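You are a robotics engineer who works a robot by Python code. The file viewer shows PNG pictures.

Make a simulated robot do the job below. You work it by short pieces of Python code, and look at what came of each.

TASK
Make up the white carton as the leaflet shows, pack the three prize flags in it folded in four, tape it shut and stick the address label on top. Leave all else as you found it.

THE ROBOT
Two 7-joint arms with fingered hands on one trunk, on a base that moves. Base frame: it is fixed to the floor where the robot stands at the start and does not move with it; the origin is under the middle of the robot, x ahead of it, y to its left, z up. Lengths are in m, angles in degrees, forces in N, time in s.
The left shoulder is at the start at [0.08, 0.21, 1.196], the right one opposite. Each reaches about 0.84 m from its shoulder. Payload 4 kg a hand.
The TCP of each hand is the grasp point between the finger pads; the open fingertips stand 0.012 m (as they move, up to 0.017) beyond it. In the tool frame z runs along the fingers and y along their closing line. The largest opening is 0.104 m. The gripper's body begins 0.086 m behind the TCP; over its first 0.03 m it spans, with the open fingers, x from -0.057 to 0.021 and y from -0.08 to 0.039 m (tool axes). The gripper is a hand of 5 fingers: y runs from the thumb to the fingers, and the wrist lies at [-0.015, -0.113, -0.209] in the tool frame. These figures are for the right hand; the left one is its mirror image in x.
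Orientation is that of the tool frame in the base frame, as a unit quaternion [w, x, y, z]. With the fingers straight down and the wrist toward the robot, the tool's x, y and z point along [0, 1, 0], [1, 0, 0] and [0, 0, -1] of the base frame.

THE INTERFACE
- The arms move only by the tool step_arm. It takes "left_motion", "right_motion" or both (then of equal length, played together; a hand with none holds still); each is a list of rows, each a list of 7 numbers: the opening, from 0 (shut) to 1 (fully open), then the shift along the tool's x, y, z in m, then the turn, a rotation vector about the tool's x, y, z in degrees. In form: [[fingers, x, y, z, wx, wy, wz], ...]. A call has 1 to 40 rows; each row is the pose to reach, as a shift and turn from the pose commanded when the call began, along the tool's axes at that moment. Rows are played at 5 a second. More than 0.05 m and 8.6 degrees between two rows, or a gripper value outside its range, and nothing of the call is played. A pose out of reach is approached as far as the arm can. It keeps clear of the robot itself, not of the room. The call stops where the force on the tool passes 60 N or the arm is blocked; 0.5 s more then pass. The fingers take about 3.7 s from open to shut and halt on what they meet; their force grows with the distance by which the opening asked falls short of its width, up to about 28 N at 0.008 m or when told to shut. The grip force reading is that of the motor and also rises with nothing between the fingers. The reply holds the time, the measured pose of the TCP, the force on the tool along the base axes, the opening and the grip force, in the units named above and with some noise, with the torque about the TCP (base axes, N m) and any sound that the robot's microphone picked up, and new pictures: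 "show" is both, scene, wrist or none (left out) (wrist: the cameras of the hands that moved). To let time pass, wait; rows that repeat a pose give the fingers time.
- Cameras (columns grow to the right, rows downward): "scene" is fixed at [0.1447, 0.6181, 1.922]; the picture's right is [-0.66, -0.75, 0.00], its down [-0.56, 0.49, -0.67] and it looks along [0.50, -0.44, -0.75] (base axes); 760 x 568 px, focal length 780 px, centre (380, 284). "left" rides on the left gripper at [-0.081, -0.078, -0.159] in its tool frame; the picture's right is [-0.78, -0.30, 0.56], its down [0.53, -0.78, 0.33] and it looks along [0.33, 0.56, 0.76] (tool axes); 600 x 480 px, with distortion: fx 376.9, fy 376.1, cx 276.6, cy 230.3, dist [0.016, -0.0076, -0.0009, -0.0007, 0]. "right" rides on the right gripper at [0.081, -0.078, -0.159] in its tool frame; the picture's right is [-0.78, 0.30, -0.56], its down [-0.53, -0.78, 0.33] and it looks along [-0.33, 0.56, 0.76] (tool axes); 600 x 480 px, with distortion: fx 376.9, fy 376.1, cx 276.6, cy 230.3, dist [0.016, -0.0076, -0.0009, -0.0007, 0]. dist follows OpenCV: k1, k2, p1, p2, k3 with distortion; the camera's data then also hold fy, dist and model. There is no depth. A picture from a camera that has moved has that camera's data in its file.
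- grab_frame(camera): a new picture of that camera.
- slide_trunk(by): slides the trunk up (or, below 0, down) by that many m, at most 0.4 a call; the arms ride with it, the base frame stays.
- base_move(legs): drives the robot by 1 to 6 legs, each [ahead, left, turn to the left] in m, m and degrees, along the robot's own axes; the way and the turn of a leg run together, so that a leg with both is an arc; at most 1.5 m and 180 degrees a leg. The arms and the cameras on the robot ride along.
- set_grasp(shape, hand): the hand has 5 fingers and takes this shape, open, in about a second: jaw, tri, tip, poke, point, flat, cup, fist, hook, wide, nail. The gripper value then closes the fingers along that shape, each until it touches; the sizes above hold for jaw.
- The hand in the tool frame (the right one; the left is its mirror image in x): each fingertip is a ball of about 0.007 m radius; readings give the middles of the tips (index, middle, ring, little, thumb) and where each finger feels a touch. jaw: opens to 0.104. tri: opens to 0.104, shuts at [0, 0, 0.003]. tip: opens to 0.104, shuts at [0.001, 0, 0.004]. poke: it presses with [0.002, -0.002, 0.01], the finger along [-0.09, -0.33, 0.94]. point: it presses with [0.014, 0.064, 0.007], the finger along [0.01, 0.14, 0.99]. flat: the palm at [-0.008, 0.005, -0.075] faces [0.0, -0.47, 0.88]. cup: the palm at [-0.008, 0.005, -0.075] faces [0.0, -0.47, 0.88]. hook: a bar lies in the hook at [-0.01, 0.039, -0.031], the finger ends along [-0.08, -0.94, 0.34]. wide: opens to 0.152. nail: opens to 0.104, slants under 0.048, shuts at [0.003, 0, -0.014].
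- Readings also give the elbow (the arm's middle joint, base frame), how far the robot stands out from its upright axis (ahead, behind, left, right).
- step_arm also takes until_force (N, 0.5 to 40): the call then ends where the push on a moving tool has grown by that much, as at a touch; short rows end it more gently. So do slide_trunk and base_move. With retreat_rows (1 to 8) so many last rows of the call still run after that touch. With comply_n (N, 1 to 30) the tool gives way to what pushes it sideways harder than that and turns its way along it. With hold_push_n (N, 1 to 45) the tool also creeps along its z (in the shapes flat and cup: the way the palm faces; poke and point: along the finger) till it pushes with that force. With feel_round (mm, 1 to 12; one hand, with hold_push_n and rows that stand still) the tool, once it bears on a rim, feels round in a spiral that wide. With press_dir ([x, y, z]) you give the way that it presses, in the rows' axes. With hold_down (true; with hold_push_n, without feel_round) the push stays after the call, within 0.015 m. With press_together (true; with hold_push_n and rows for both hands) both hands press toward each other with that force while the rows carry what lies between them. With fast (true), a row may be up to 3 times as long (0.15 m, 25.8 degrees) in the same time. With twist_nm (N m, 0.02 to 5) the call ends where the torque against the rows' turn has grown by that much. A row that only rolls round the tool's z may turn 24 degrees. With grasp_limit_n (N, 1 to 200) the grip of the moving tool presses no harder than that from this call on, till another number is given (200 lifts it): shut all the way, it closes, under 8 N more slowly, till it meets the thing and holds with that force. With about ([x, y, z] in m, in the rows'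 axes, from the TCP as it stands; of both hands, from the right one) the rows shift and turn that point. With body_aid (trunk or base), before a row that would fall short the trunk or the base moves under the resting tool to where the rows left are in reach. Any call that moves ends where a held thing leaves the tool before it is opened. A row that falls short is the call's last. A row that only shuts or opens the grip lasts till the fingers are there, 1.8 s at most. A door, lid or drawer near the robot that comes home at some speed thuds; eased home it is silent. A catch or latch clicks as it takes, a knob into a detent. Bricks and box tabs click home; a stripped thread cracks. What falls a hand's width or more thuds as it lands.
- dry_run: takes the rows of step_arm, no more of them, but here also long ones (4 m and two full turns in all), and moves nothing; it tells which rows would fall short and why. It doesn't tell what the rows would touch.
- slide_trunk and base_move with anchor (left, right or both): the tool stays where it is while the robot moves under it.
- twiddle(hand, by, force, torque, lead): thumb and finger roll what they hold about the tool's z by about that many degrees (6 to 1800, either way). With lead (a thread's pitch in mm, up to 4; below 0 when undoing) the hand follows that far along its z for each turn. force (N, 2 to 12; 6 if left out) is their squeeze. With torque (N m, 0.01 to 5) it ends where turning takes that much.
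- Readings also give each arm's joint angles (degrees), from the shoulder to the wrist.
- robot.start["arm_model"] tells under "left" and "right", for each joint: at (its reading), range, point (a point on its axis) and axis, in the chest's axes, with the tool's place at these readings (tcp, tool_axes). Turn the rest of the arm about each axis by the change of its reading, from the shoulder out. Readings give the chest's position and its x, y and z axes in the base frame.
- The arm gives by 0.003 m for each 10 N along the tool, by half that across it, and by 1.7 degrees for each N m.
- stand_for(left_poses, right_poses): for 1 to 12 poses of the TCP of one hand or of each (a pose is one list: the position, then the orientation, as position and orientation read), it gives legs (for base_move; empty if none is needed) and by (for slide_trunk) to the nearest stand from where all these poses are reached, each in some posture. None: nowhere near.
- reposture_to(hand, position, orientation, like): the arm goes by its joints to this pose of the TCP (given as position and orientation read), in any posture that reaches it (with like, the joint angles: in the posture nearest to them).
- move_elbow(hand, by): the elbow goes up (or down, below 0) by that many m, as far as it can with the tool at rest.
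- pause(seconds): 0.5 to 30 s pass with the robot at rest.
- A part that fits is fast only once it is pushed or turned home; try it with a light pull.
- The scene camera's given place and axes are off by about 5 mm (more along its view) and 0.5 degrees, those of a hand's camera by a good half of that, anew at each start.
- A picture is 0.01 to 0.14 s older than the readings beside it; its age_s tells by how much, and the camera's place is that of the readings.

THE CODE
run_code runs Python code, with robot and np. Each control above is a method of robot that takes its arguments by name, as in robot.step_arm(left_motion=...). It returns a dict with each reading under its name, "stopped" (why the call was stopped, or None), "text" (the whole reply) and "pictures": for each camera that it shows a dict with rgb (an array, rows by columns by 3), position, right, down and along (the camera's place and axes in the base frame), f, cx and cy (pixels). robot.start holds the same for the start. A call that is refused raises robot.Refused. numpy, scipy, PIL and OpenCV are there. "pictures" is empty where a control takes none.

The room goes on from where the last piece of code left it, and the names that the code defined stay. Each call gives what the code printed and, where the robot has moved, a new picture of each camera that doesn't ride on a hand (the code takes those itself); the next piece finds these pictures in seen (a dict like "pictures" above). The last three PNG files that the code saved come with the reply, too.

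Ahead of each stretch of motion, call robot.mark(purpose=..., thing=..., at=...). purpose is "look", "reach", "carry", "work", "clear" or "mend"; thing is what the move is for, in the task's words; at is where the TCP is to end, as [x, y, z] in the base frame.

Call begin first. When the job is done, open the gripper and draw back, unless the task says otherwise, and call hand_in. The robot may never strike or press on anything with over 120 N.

Request:
begin()

```text
The code runs in /workdir/runs/start0.
time_s: 0.0
left_position: [0.4549, 0.0793, 0.9987]
left_orientation: [-0.001, 0.707, 0.708, -0.001]
left_ft_force: [0.0, 0.0, 0.0]
left_torque: [0.0, 0.0, 0.0]
left_opening: 0.1038
left_grasp_force: 0.1
left_shape: jaw
left_fingertips: [[-0.0062, 0.0586, 0.0036], [0.0105, 0.0591, 0.0045], [0.0278, 0.0603, -0.0003], [0.0435, 0.0576, -0.0185], [0.0, -0.0587, 0.0022]]
left_joint angles: [-68.7, 52.1, 56.2, 116.1, -46.8, -96.9, -18.0]
left_elbow: [0.148, -0.01, 1.003]
right_position: [0.4958, -0.3372, 0.9991]
right_orientation: [-0.001, 0.707, 0.707, 0.0]
right_ft_force: [0.0, 0.0, 0.0]
right_torque: [0.0, 0.0, 0.0]
right_opening: 0.1038
right_grasp_force: 0.1
right_shape: jaw
right_fingertips: [[0.0063, 0.058, 0.0037], [-0.0114, 0.0592, 0.0048], [-0.0282, 0.0588, 0.0], [-0.0426, 0.0573, -0.0185], [-0.0004, -0.0584, 0.0023]]
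right_joint angles: [59.5, 50.2, -45.1, 105.4, 41.9, -97.3, 8.6]
right_elbow: [0.1799, -0.408, 0.993]
trunk travel left (down, up): [-0.571, 0.269]
robot x, y, heading: [0.0015, -0.0015, -0.2]
stands out: [0.57, 0.27, 0.3, 0.48]
chest position: [0.0026, -0.0017, 1.1955]
chest axes: [[1.0, 0.0, -0.0022], [0.0, 1.0, 0.0014], [0.0022, -0.0014, 1.0]]
at 0 s; pictures: scene
```

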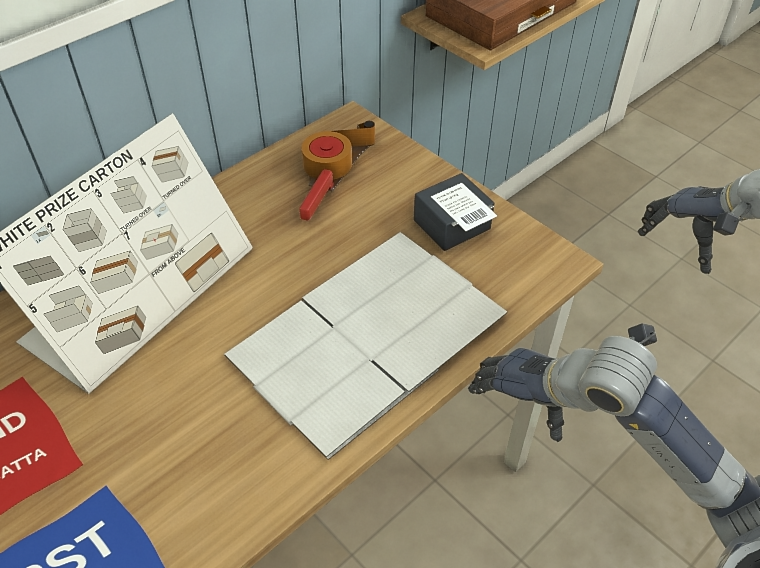

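```python
from PIL import Image
import json
print(robot.start.keys())
print(robot.start['text'])
print(robot.start['arm_model'])
def save(p,name,scale=1,crop=None):
    im=Image.fromarray(p['rgb'] if isinstance(p,dict) else p)
    if crop: im=im.crop(crop)
    if scale!=1: im=im.resize((int(im.width*scale),int(im.height*scale)),Image.LANCZOS)
    im.save(name)
S=robot.grab_frame(camera='scene')
print(S.keys()); print(S['text'])
sc=S['pictures']['scene']
print({k:v for k,v in sc.items() if k!='rgb'})
L=robot.grab_frame(camera='left')['pictures']['left']
R=robot.grab_frame(camera='right')['pictures']['right']
print({k:v for k,v in L.items() if k!='rgb'})
save(sc,'a.png',4,(0,100,270,400))
save(L,'l.png',1.5);save(R,'r.png',1.5)
```

```text
dict_keys(['stopped', 'text', 'time_s', 'left_position', 'left_orientation', 'left_ft_force', 'left_torque', 'left_opening', 'left_grasp_force', 'left_shape', 'left_fingertips', 'left_joint angles', 'left_elbow', 'right_position', 'right_orientation', 'right_ft_force', 'right_torque', 'right_opening', 'right_grasp_force', 'right_shape', 'right_fingertips', 'right_joint angles', 'right_elbow', 'trunk travel left (down, up)', 'robot x, y, heading', 'stands out', 'chest position', 'chest axes', 'pictures', 'arm_model'])
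time_s: 0.0
left_position: [0.4549, 0.0793, 0.9987]
left_orientation: [-0.001, 0.707, 0.708, -0.001]
left_ft_force: [0.0, 0.0, 0.0]
left_torque: [0.0, 0.0, 0.0]
left_opening: 0.1038
left_grasp_force: 0.1
left_shape: jaw
left_fingertips: [[-0.0062, 0.0586, 0.0036], [0.0105, 0.0591, 0.0045], [0.0278, 0.0603, -0.0003], [0.0435, 0.0576, -0.0185], [0.0, -0.0587, 0.0022]]
left_joint angles: [-68.7, 52.1, 56.2, 116.1, -46.8, -96.9, -18.0]
left_elbow: [0.148, -0.01, 1.003]
right_position: [0.4958, -0.3372, 0.9991]
right_orientation: [-0.001, 0.707, 0.707, 0.0]
right_ft_force: [0.0, 0.0, 0.0]
right_torque: [0.0, 0.0, 0.0]
right_opening: 0.1038
right_grasp_force: 0.1
right_shape: jaw
right_fingertips: [[0.0063, 0.058, 0.0037], [-0.0114, 0.0592, 0.0048], [-0.0282, 0.0588, 0.0], [-0.0426, 0.0573, -0.0185], [-0.0004, -0.0584, 0.0023]]
right_joint angles: [59.5, 50.2, -45.1, 105.4, 41.9, -97.3, 8.6]
right_elbow: [0.1799, -0.408, 0.993]
trunk travel left (down, up): [-0.571, 0.269]
robot x, y, heading: [0.0015, -0.0015, -0.2]
stands out: [0.57, 0.27, 0.3, 0.48]
chest position: [0.0026, -0.0017, 1.1955]
chest axes: [[1.0, 0.0, -0.0022], [0.0, 1.0, 0.0014], [0.0022, -0.0014, 1.0]]
{'left': {'at': [-68.67, 52.1, 56.22, 116.07, -46.81, -96.95, -17.97], 'range': [[-107.0, 107.0], [-66.0, 124.0], [-147.0, 147.0], [2.0, 147.0], [-164.0, 164.0], [-115.0, 115.0], [-172.0, 172.0]], 'point': [[0.0773, 0.2117, 0.07], [0.0774, 0.2117, 0.0], [0.1034, 0.1454, -0.0552], [0.146, -0.0088, -0.1926], [0.1981, 0.0343, -0.1217], [0.3367, 0.0975, 0.014], [0.379, 0.0974, -0.0418]], 'axis': [[-0.0022, 0.0014, 1.0], [-0.9315, -0.3638, -0.0015], [-0.2884, 0.7359, 0.6126], [-0.3336, -0.677, 0.6561], [-0.6795, -0.3098, -0.6651], [0.2481, -0.9501, 0.189], [-0.6032, 0.0011, 0.7976]], 'slides': [False, False, False,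 False, False, False, False], 'tcp': [0.4506, 0.0821, -0.195], 'tool_axes': [[-0.0021, 1.0, -0.003], [1.0, 0.0021, 0.0017], [0.0017, -0.003, -1.0]]}, 'right': {'at': [59.52, 50.2, -45.14, 105.39, 41.91, -97.32, 8.56], 'range': [[-107.0, 107.0], [-66.0, 124.0], [-147.0, 147.0], [2.0, 147.0], [-164.0, 164.0], [-115.0, 115.0], [-172.0, 172.0]], 'point': [[0.0773, -0.2083, 0.0706], [0.0774, -0.2083, 0.0006], [0.1126, -0.268, -0.0569], [0.178, -0.4067, -0.2018], [0.2336, -0.3795, -0.1258], [0.3774, -0.3493, 0.0157], [0.4197, -0.3493, -0.0401]], 'axis': [[0.0022, -0.0014, -1.0], [-0.8618, -0.5072, -0.0012], [0.3911, -0.663, -0.6384], [-0.3789, -0.7481, 0.5448], [0.7048, 0.1482, 0.6937], [0.1185, -0.9888, 0.0908], [0.6039, -0.0008, -0.797]], 'slides': [False, False, False, False, False, False, False], 'tcp': [0.4914, -0.3345, -0.1932], 'tool_axes': [[0.0001, 1.0, -0.0009], [1.0, -0.0001, 0.0026], [0.0026, -0.0009, -1.0]]}}
dict_keys(['stopped', 'text', 'taken', 'pictures'])
taken
{'position': array([0.1447, 0.6181, 1.922 ]), 'right': array([-0.6613, -0.7501,  0.    ]), 'down': array([-0.5598,  0.4935, -0.6657]), 'along': array([ 0.4993, -0.4402, -0.7462]), 'f': 780.3, 'cx': 380.0, 'cy': 284.0, 'age_s': 0.097}
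{'position': array([ 0.3772, -0.0024,  1.1584]), 'right': array([-0.2951, -0.7768, -0.5563]), 'down': array([-0.7788,  0.5328, -0.3309]), 'along': array([ 0.5534,  0.3357, -0.7623]), 'f': 376.9, 'cx': 276.6, 'cy': 230.3, 'fy': 376.1, 'dist': array([ 0.016 , -0.0076, -0.0009, -0.0007,  0.    ]), 'model': 'radial', 'age_s': 0.065}
at 0 s; pictures: a.png, l.png, r.png
```

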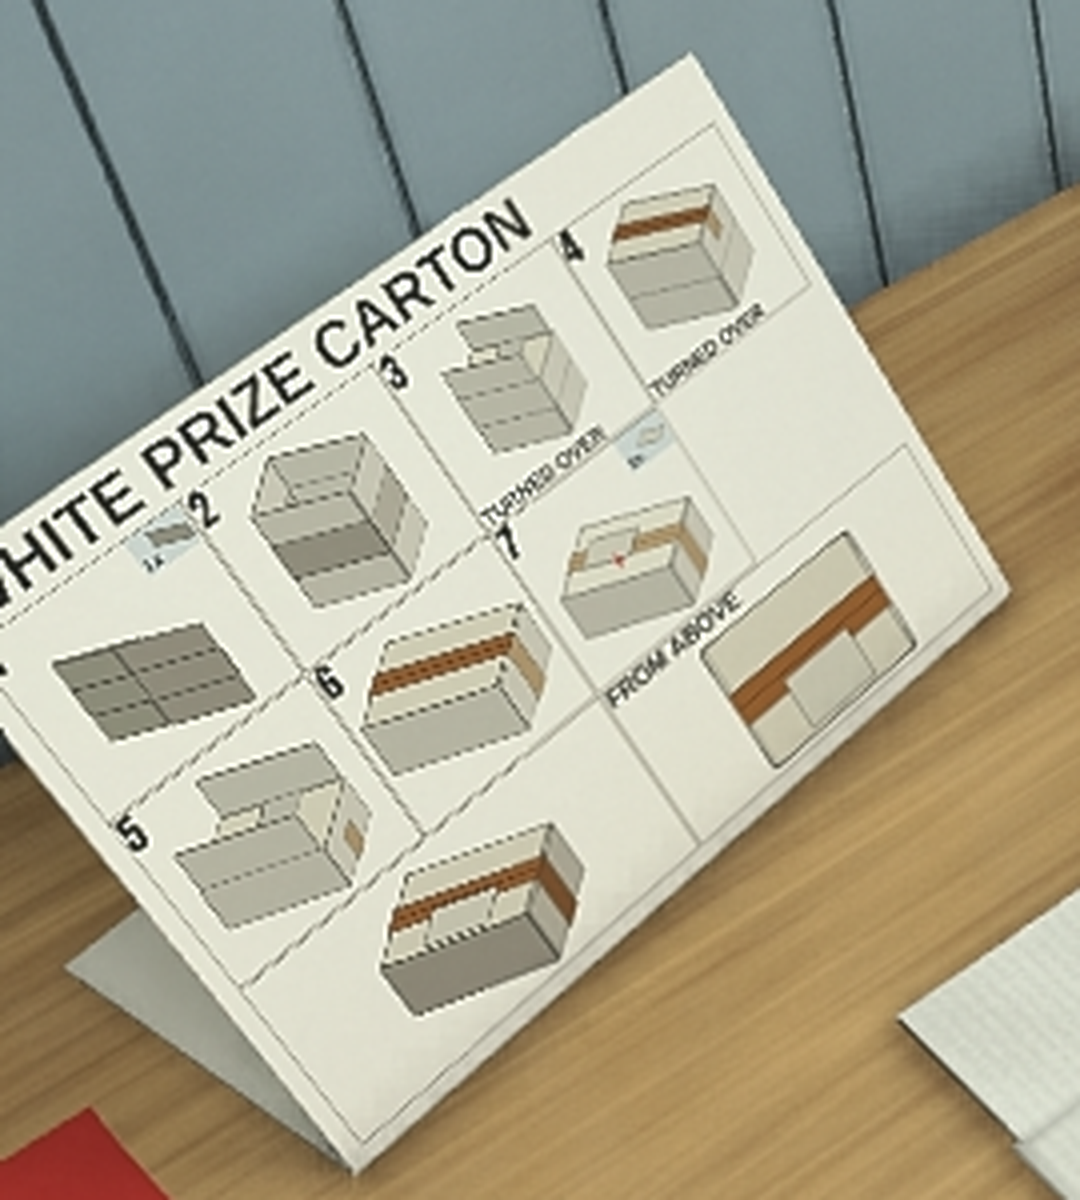

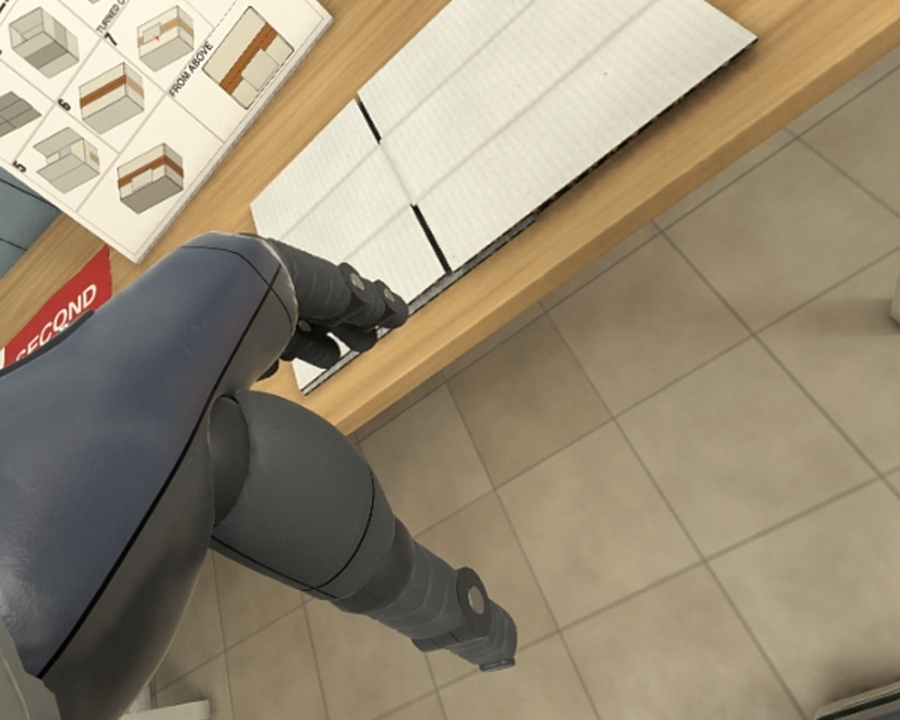

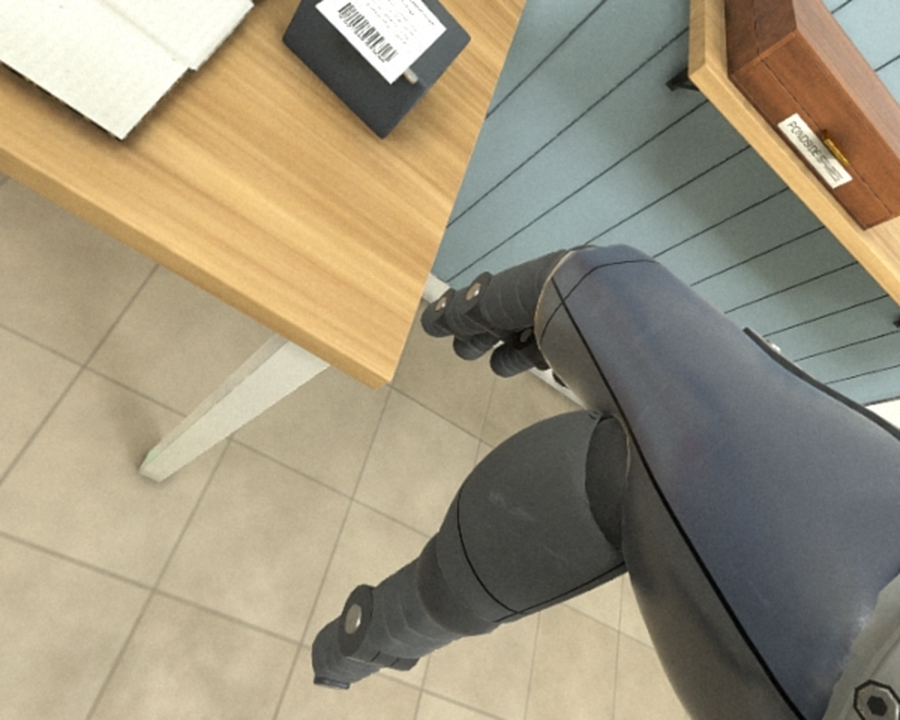

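```python
import cv2
from scipy.spatial.transform import Rotation as Rot
np.set_printoptions(precision=4,suppress=True,linewidth=160)
def ray(p,uv):
    u,v=uv
    if 'dist' in p:
        K=np.array([[p['f'],0,p['cx']],[0,p['fy'],p['cy']],[0,0,1]])
        x,y=cv2.undistortPoints(np.array([[[u,v]]],float),K,np.array(p['dist'],float))[0,0]
    else:
        x=(u-p['cx'])/p['f'];y=(v-p['cy'])/p['f']
    d=np.array(p['along'])+x*np.array(p['right'])+y*np.array(p['down'])
    return np.array(p['position'],float),d/np.linalg.norm(d)
def onz(p,uv,z):
    o,d=ray(p,uv); return o+d*(z-o[2])/d[2]
def onplane(p,uv,p0,n):
    o,d=ray(p,uv); n=np.array(n,float); return o+d*np.dot(np.array(p0)-o,n)/np.dot(d,n)
def proj(p,X):
    X=np.atleast_2d(np.array(X,float))-np.array(p['position'])
    x=X@np.array(p['right']);y=X@np.array(p['down']);z=X@np.array(p['along'])
    x=x/z;y=y/z
    if 'dist' in p:
        k1,k2,p1,p2,k3=p['dist'];r2=x*x+y*y;c=1+k1*r2+k2*r2*r2+k3*r2**3
        xd=x*c+2*p1*x*y+p2*(r2+2*x*x);yd=y*c+p1*(r2+2*y*y)+2*p2*x*y
        return np.stack([p['f']*xd+p['cx'],p['fy']*yd+p['cy']],1)
    return np.stack([p['f']*x+p['cx'],p['f']*y+p['cy']],1)
def tri(*obs):
    A=np.zeros((3,3));b=np.zeros(3);rs=[]
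    for p,uv in obs:
        o,d=ray(p,uv);M=np.eye(3)-np.outer(d,d);A+=M;b+=M@o;rs.append((o,d))
    X=np.linalg.solve(A,b)
    return X,[round(float(np.linalg.norm(np.cross(X-o,d))),4) for o,d in rs]
def avg(cam,n=6):
    ps=[robot.grab_frame(camera=cam)['pictures'][cam] for _ in range(n)]
    p=dict(ps[-1]); p['rgb']=np.mean([q['rgb'].astype(float) for q in ps],0).round().astype(np.uint8); return p
from PIL import ImageDraw
def zoom(p,name,box,scale=4,grid=20,pts=None):
    im=Image.fromarray(p['rgb']).crop(box); im=im.resize((int(im.width*scale),int(im.height*scale)),Image.BICUBIC)
    d=ImageDraw.Draw(im)
    if grid:
      for x in range((box[0]//grid+1)*grid,box[2],grid):
        X=(x-box[0]+.5)*scale; d.line([X,0,X,8],fill=(255,0,0)); d.text((X+2,8),str(x),fill=(255,0,0))
        for y in range((box[1]//grid+1)*grid,box[3],grid):
            Y=(y-box[1]+.5)*scale; d.ellipse([X-1,Y-1,X+1,Y+1],fill=(255,0,255))
      for y in range((box[1]//grid+1)*grid,box[3],grid):
        Y=(y-box[1]+.5)*scale; d.line([0,Y,8,Y],fill=(255,0,0)); d.text((10,Y-4),str(y),fill=(255,0,0))
    if pts is not None:
        for u,v in proj(p,pts):
            X=(u-box[0]+.5)*scale;Y=(v-box[1]+.5)*scale
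            d.ellipse([X-3,Y-3,X+3,Y+3],outline=(0,255,0))
    im.save(name)
sc0=avg('scene',10);L0=avg('left',10);R0=avg('right',10)
zoom(sc0,'a.png',(210,220,520,470),4)
zoom(sc0,'b.png',(280,90,620,290),4)
zoom(L0,'c.png',(0,0,300,300),4)
```

```text
at 0 s; pictures: a.png, b.png, c.png
```

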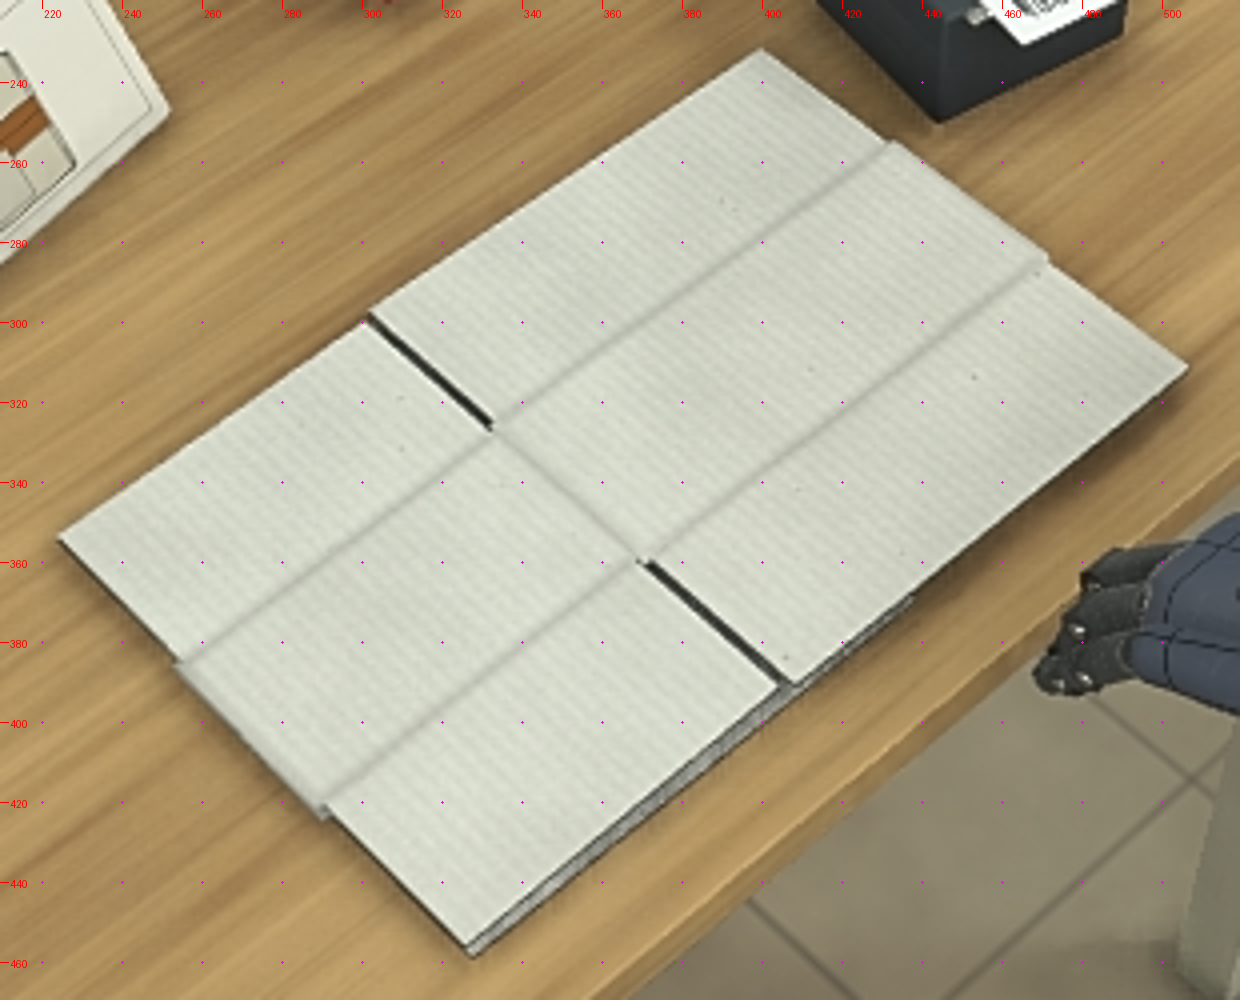

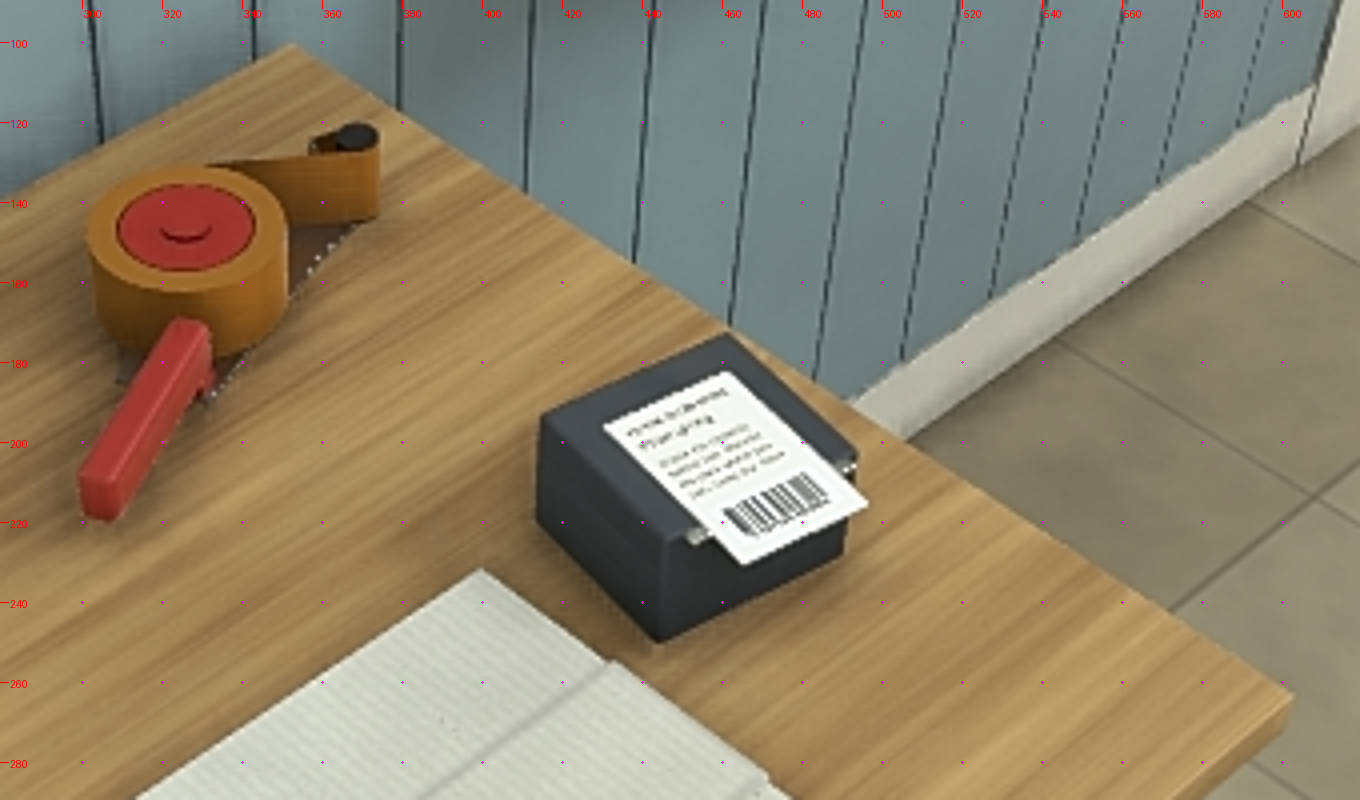

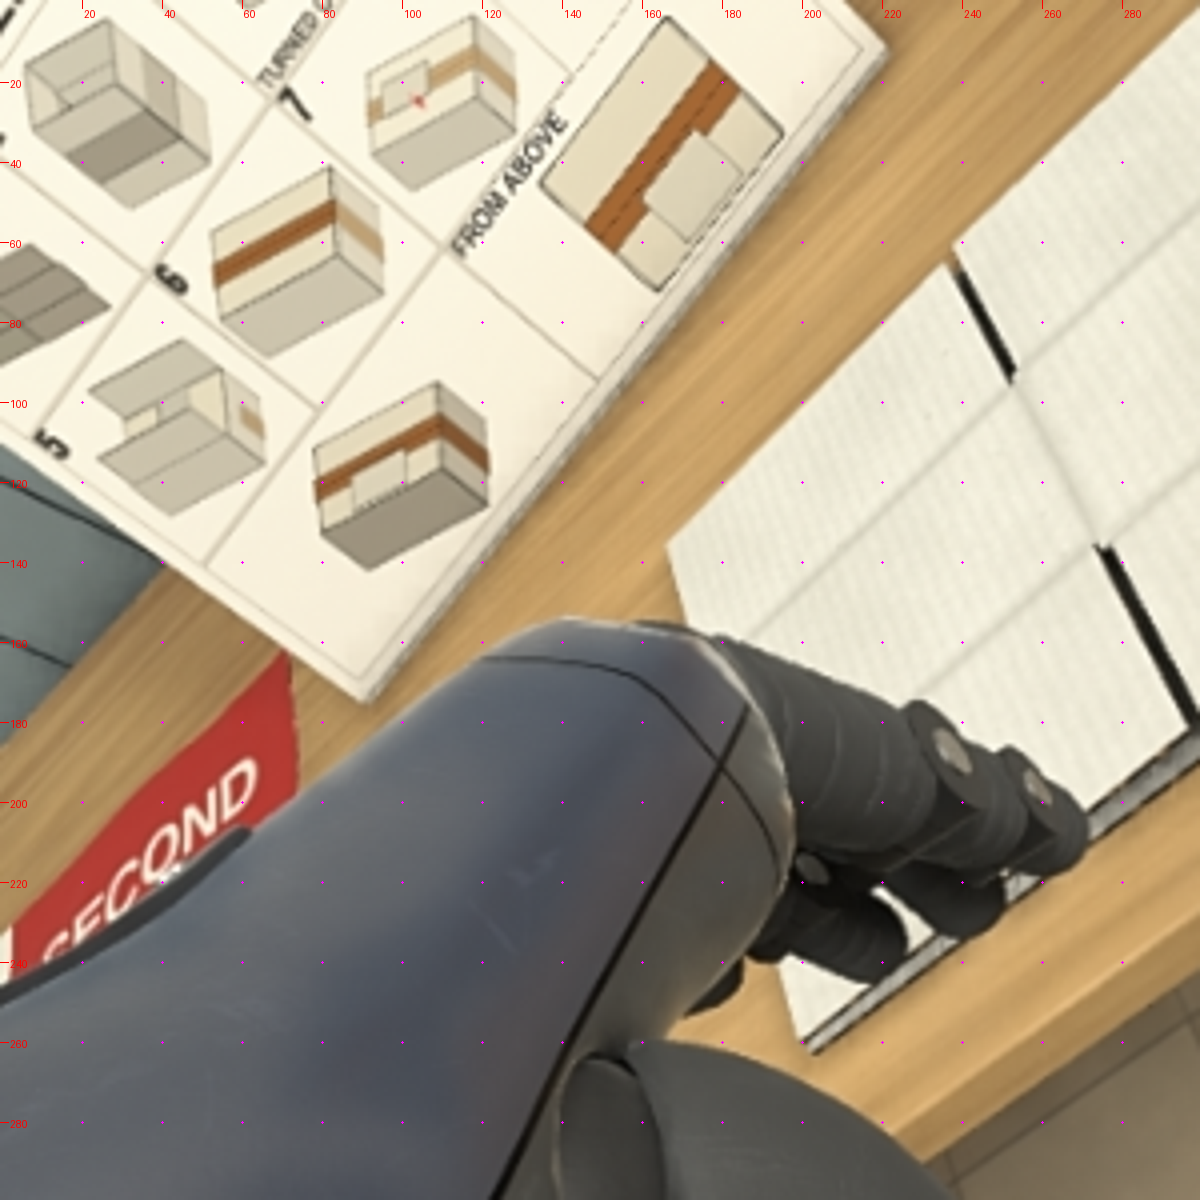

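```python
zoom(L0,'a.png',(220,0,600,280),3.5)
zoom(R0,'b.png',(0,0,380,280),3.5)
print('leftfar',tri((sc0,(223.5,353.5)),(L0,(165.5,135.5))))
print('leftnear top',tri((sc0,(326,456)),(L0,(200,260))))
print('leftnear bottom',tri((sc0,(327.5,458.5)),(L0,(202.5,263))))
print('slot far',tri((sc0,(332.5,326.5)),(L0,(253,95))))
print('slot near',tri((sc0,(369,359.5)),(L0,(273,135.5))))
print('rightnear',tri((sc0,(506.5,311)),(L0,(505,26)),(R0,(81,92))))
print('table corner',tri((sc0,(602.5,263)),(R0,(260,253))))
# leaflet rectification
src=np.float32([[173,113],[252,248],[89,392],[-20,237]])
```

```text
leftfar (array([0.9395, 0.2834, 0.8156]), [0.0044, 0.0044])
leftnear top (array([0.6646, 0.2723, 0.8124]), [0.0038, 0.0038])
leftnear bottom (array([0.661 , 0.2723, 0.8087]), [0.0041, 0.0041])
slot far (array([0.8579, 0.1036, 0.8191]), [0.0045, 0.0045])
slot near (array([0.7591, 0.1015, 0.8202]), [0.0033, 0.0033])
rightnear (array([ 0.6749, -0.1601,  0.8169]), [0.0053, 0.0022, 0.0033])
table corner (array([ 0.6414, -0.4047,  0.8023]), [0.0041, 0.0041])
at 0 s; pictures: a.png, b.png
```

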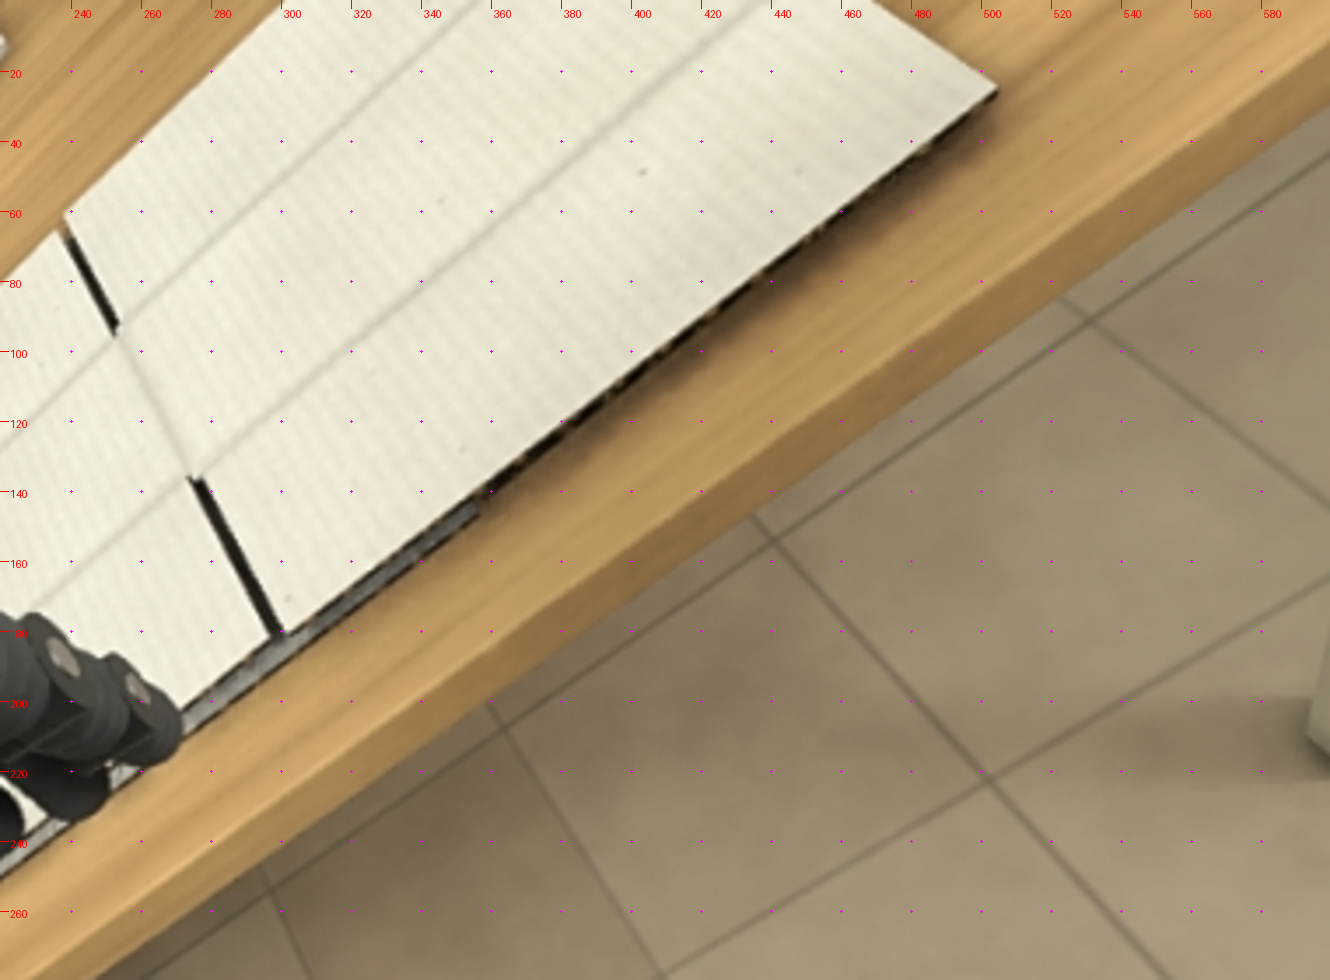

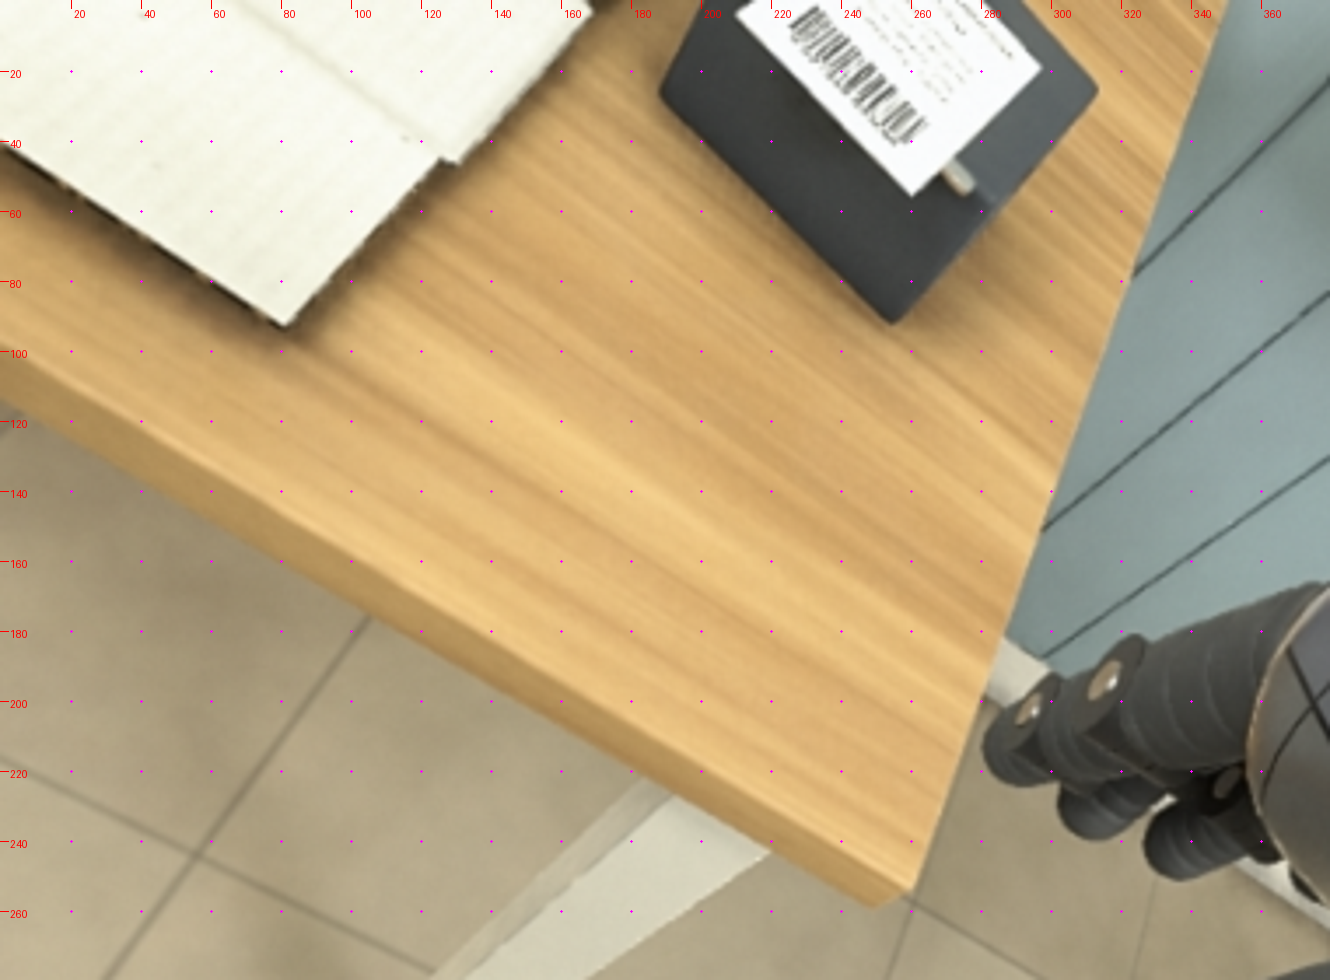

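```python
def topdown(p,name,z,x0,x1,y0,y1,ppm=1000,grid=0.05):
    H=int((x1-x0)*ppm);W=int((y1-y0)*ppm)
    xs=x1-np.arange(H)/ppm; ys=y1-np.arange(W)/ppm
    X,Y=np.meshgrid(xs,ys,indexing='ij')
    P=np.stack([X.ravel(),Y.ravel(),np.full(X.size,z)],1)
    uv=proj(p,P).astype(np.float32)
    dep=(P-np.array(p['position']))@np.array(p['along'])
    uv[dep<0.02]=-100
    im=cv2.remap(p['rgb'],uv[:,0].reshape(H,W),uv[:,1].reshape(H,W),cv2.INTER_CUBIC)
    im=Image.fromarray(im);d=ImageDraw.Draw(im)
    if grid:
      for x in np.arange(np.ceil(x0/grid)*grid,x1,grid):
        r=(x1-x)*ppm; d.text((2,r-5),'%.2f'%x,fill=(255,0,0))
        for y in np.arange(np.ceil(y0/grid)*grid,y1,grid):
            c=(y1-y)*ppm; d.ellipse([c-1,r-1,c+1,r+1],fill=(255,0,255))
      for y in np.arange(np.ceil(y0/grid)*grid,y1,grid):
        c=(y1-y)*ppm; d.text((c-12,2),'%.2f'%y,fill=(255,0,0))
    im.save(name); return im
topdown(sc0,'a.png',0.803,0.55,1.45,-0.5,1.0,900)
# leaflet
tl=None
zoom(sc0,'c.png',(0,100,270,400),4)
src=np.float32([[173,113.5],[252.5,248],[89,392.5],[-22,222]])
dst=np.float32([[1350,50],[1350,950],[50,950],[50,50]])
Hh=cv2.getPerspectiveTransform(src,dst)
Image.fromarray(cv2.warpPerspective(sc0['rgb'],Hh,(1400,1000),flags=cv2.INTER_CUBIC)).save('b.png')
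```

```text
at 0 s; pictures: a.png, c.png, b.png
```

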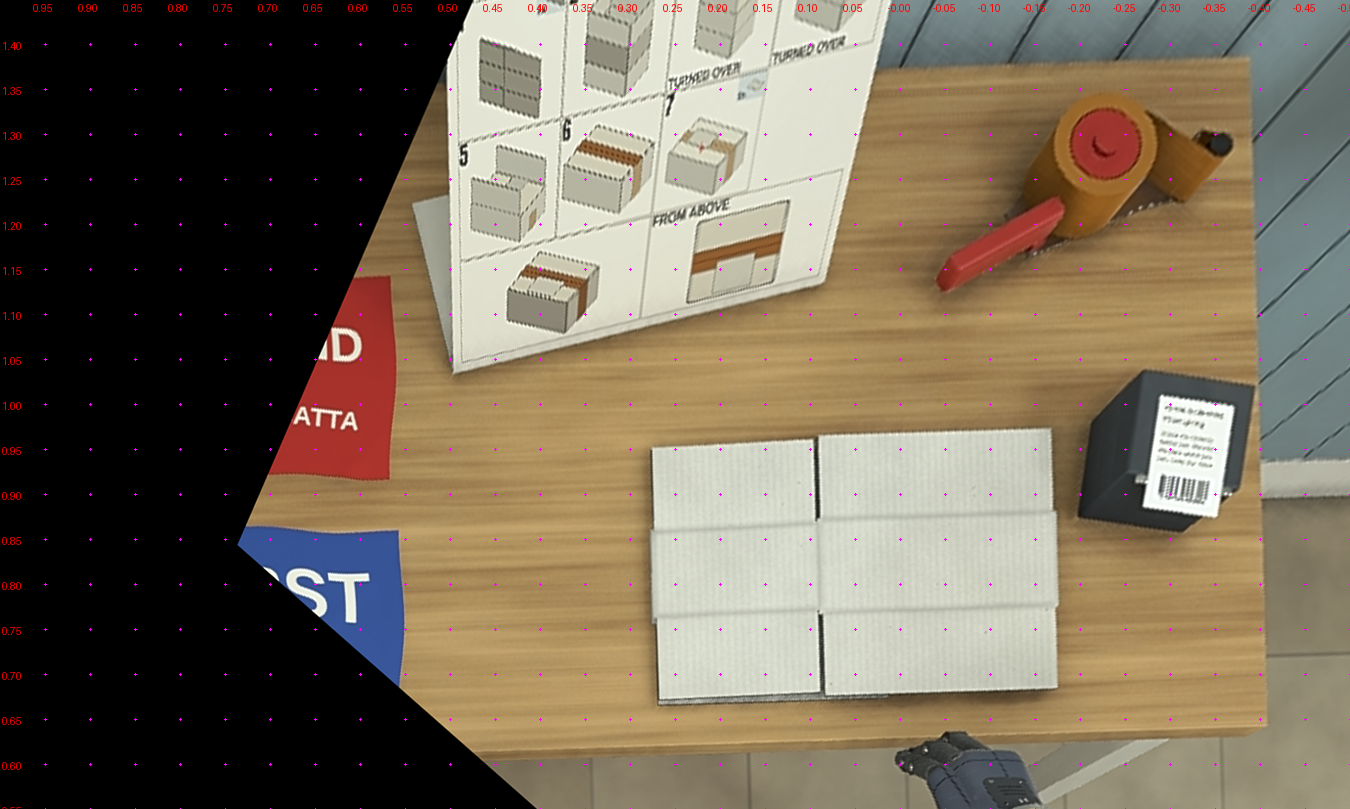

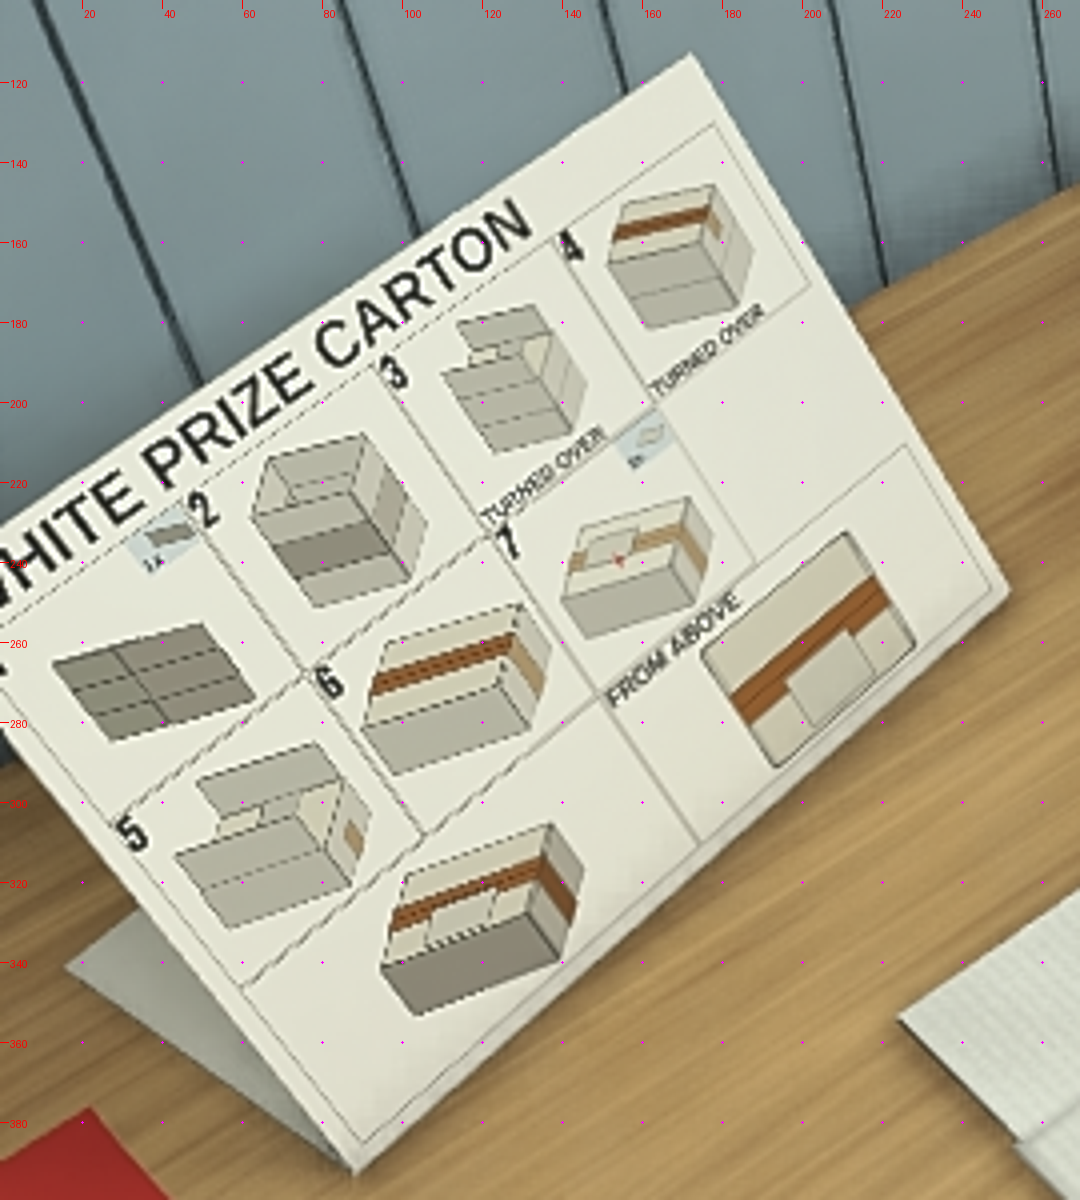

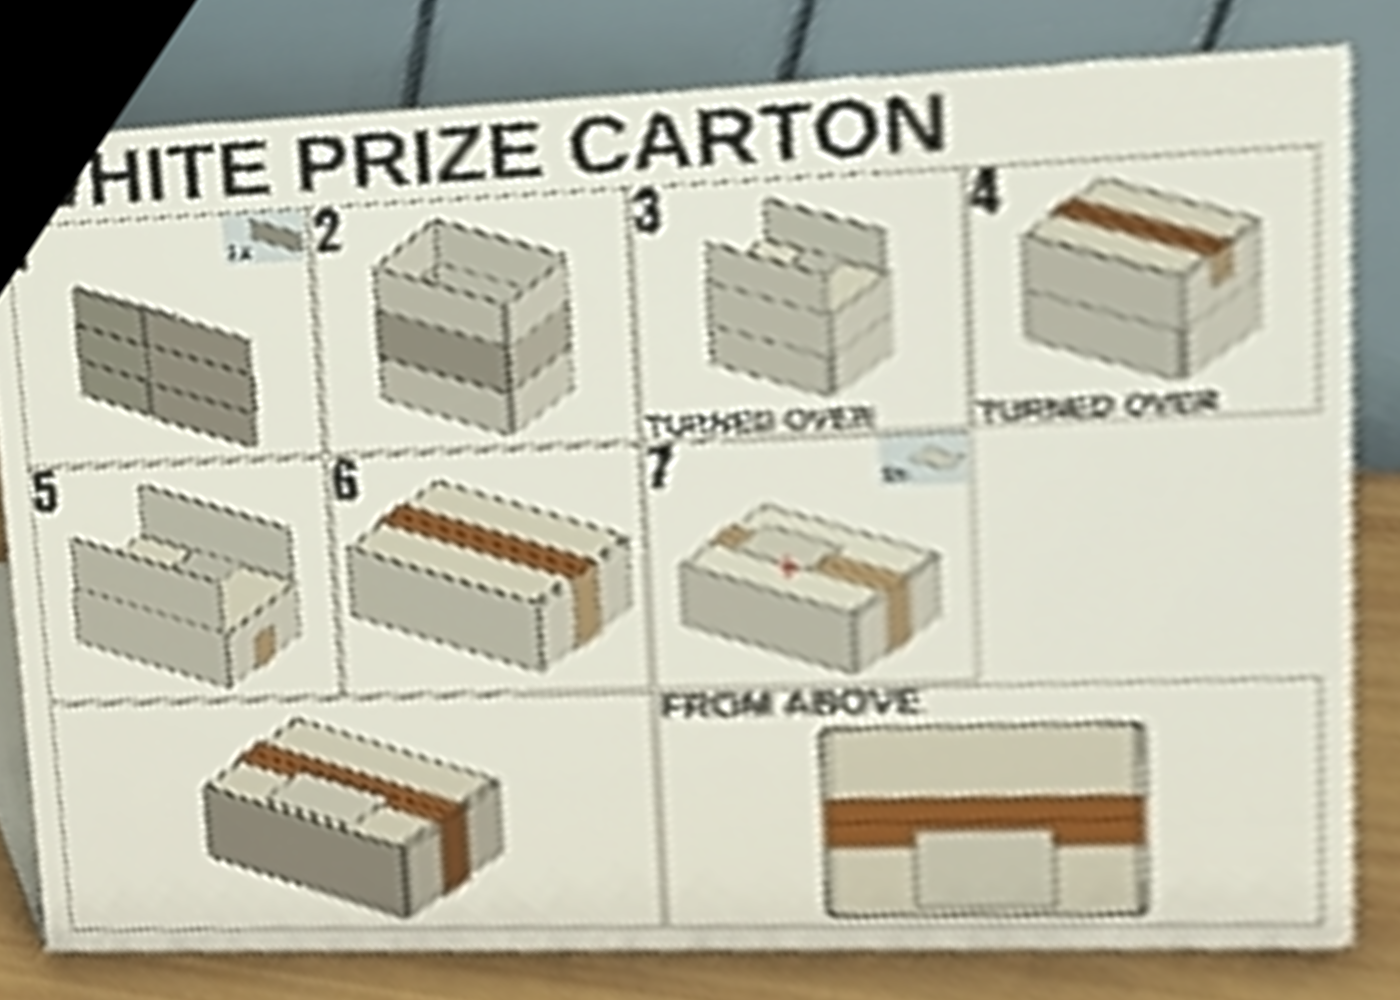

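```python
import time, pickle
from scipy.optimize import least_squares
from scipy.spatial.transform import Slerp
A=lambda *a: np.array(a[0] if len(a)==1 else a,float)
def unit(v): v=np.array(v,float); return v/np.linalg.norm(v)
def q2R(q): return Rot.from_quat([q[1],q[2],q[3],q[0]]).as_matrix()
def R2q(R): x,y,z,w=Rot.from_matrix(R).as_quat(); return [w,x,y,z]
def rot(ax,deg): return Rot.from_rotvec(unit(ax)*np.radians(deg)).as_matrix()
AM=robot.start['arm_model']
def fk(h,q,full=False):
    m=AM[h];R=np.eye(3);t=np.zeros(3);pts=[]
    for i in range(7):
        p=A(m['point'][i]);pts.append(R@p+t)
        Ri=rot(m['axis'][i],q[i]-m['at'][i])
        t=R@(p-Ri@p)+t;R=R@Ri
    P=R@A(m['tcp'])+t;RR=R@A(m['tool_axes']).T
    return (P,RR,pts) if full else (P,RR)
ST=dict(robot.start)
def chest(st=None):
    st=st or ST; return A(st['chest position']),A(st['chest axes']).T
def ik(h,P,R,q0=None,ch=None,reg=0.002):
    c,Rc=ch if ch is not None else chest()
    Pl=Rc.T@(P-c);Rl=Rc.T@R
    rg=A(AM[h]['range']);q0=A(q0 if q0 is not None else ST[h+'_joint angles'])
    q0=np.clip(q0,rg[:,0]+1,rg[:,1]-1)
    def f(q):
        p,r=fk(h,q)
        return np.r_[(p-Pl)*100,Rot.from_matrix(r@Rl.T).as_rotvec()*20,(q-q0)*reg]
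    s=least_squares(f,q0,bounds=(rg[:,0],rg[:,1]),max_nfev=60)
    e=f(s.x);p,r,pts=fk(h,s.x,True)
    return s.x,np.linalg.norm(e[:3])/100,np.degrees(np.linalg.norm(e[3:6])/20),c+Rc@pts[3]
for h in('left','right'):
    p,r=fk(h,ST[h+'_joint angles']);c,Rc=chest();print(c+Rc@p,ST[h+'_position'])
    print(Rc@r,q2R(ST[h+'_orientation']))
print([m for m in dir(robot) if not m.startswith('_')])
# gun close-up
zoom(sc0,'a.png',(285,105,395,235),9,10)
```

```text
[0.4529 0.0806 0.9999] [0.4549, 0.0793, 0.9987]
[[-0.0013  1.      0.001 ]
 [ 1.      0.0013 -0.0013]
 [-0.0013  0.001  -1.    ]] [[-0.0014  1.     -0.0028]
 [ 1.      0.0014 -0.    ]
 [ 0.     -0.0028 -1.    ]]
[ 0.4937 -0.3359  1.001 ] [0.4958, -0.3372, 0.9991]
[[ 0.0007  1.      0.0014]
 [ 1.     -0.0008  0.001 ]
 [ 0.001   0.0014 -1.    ]] [[ 0.      1.     -0.0014]
 [ 1.      0.      0.0014]
 [ 0.0014 -0.0014 -1.    ]]
['Refused', 'start']
at 0 s; pictures: a.png
```

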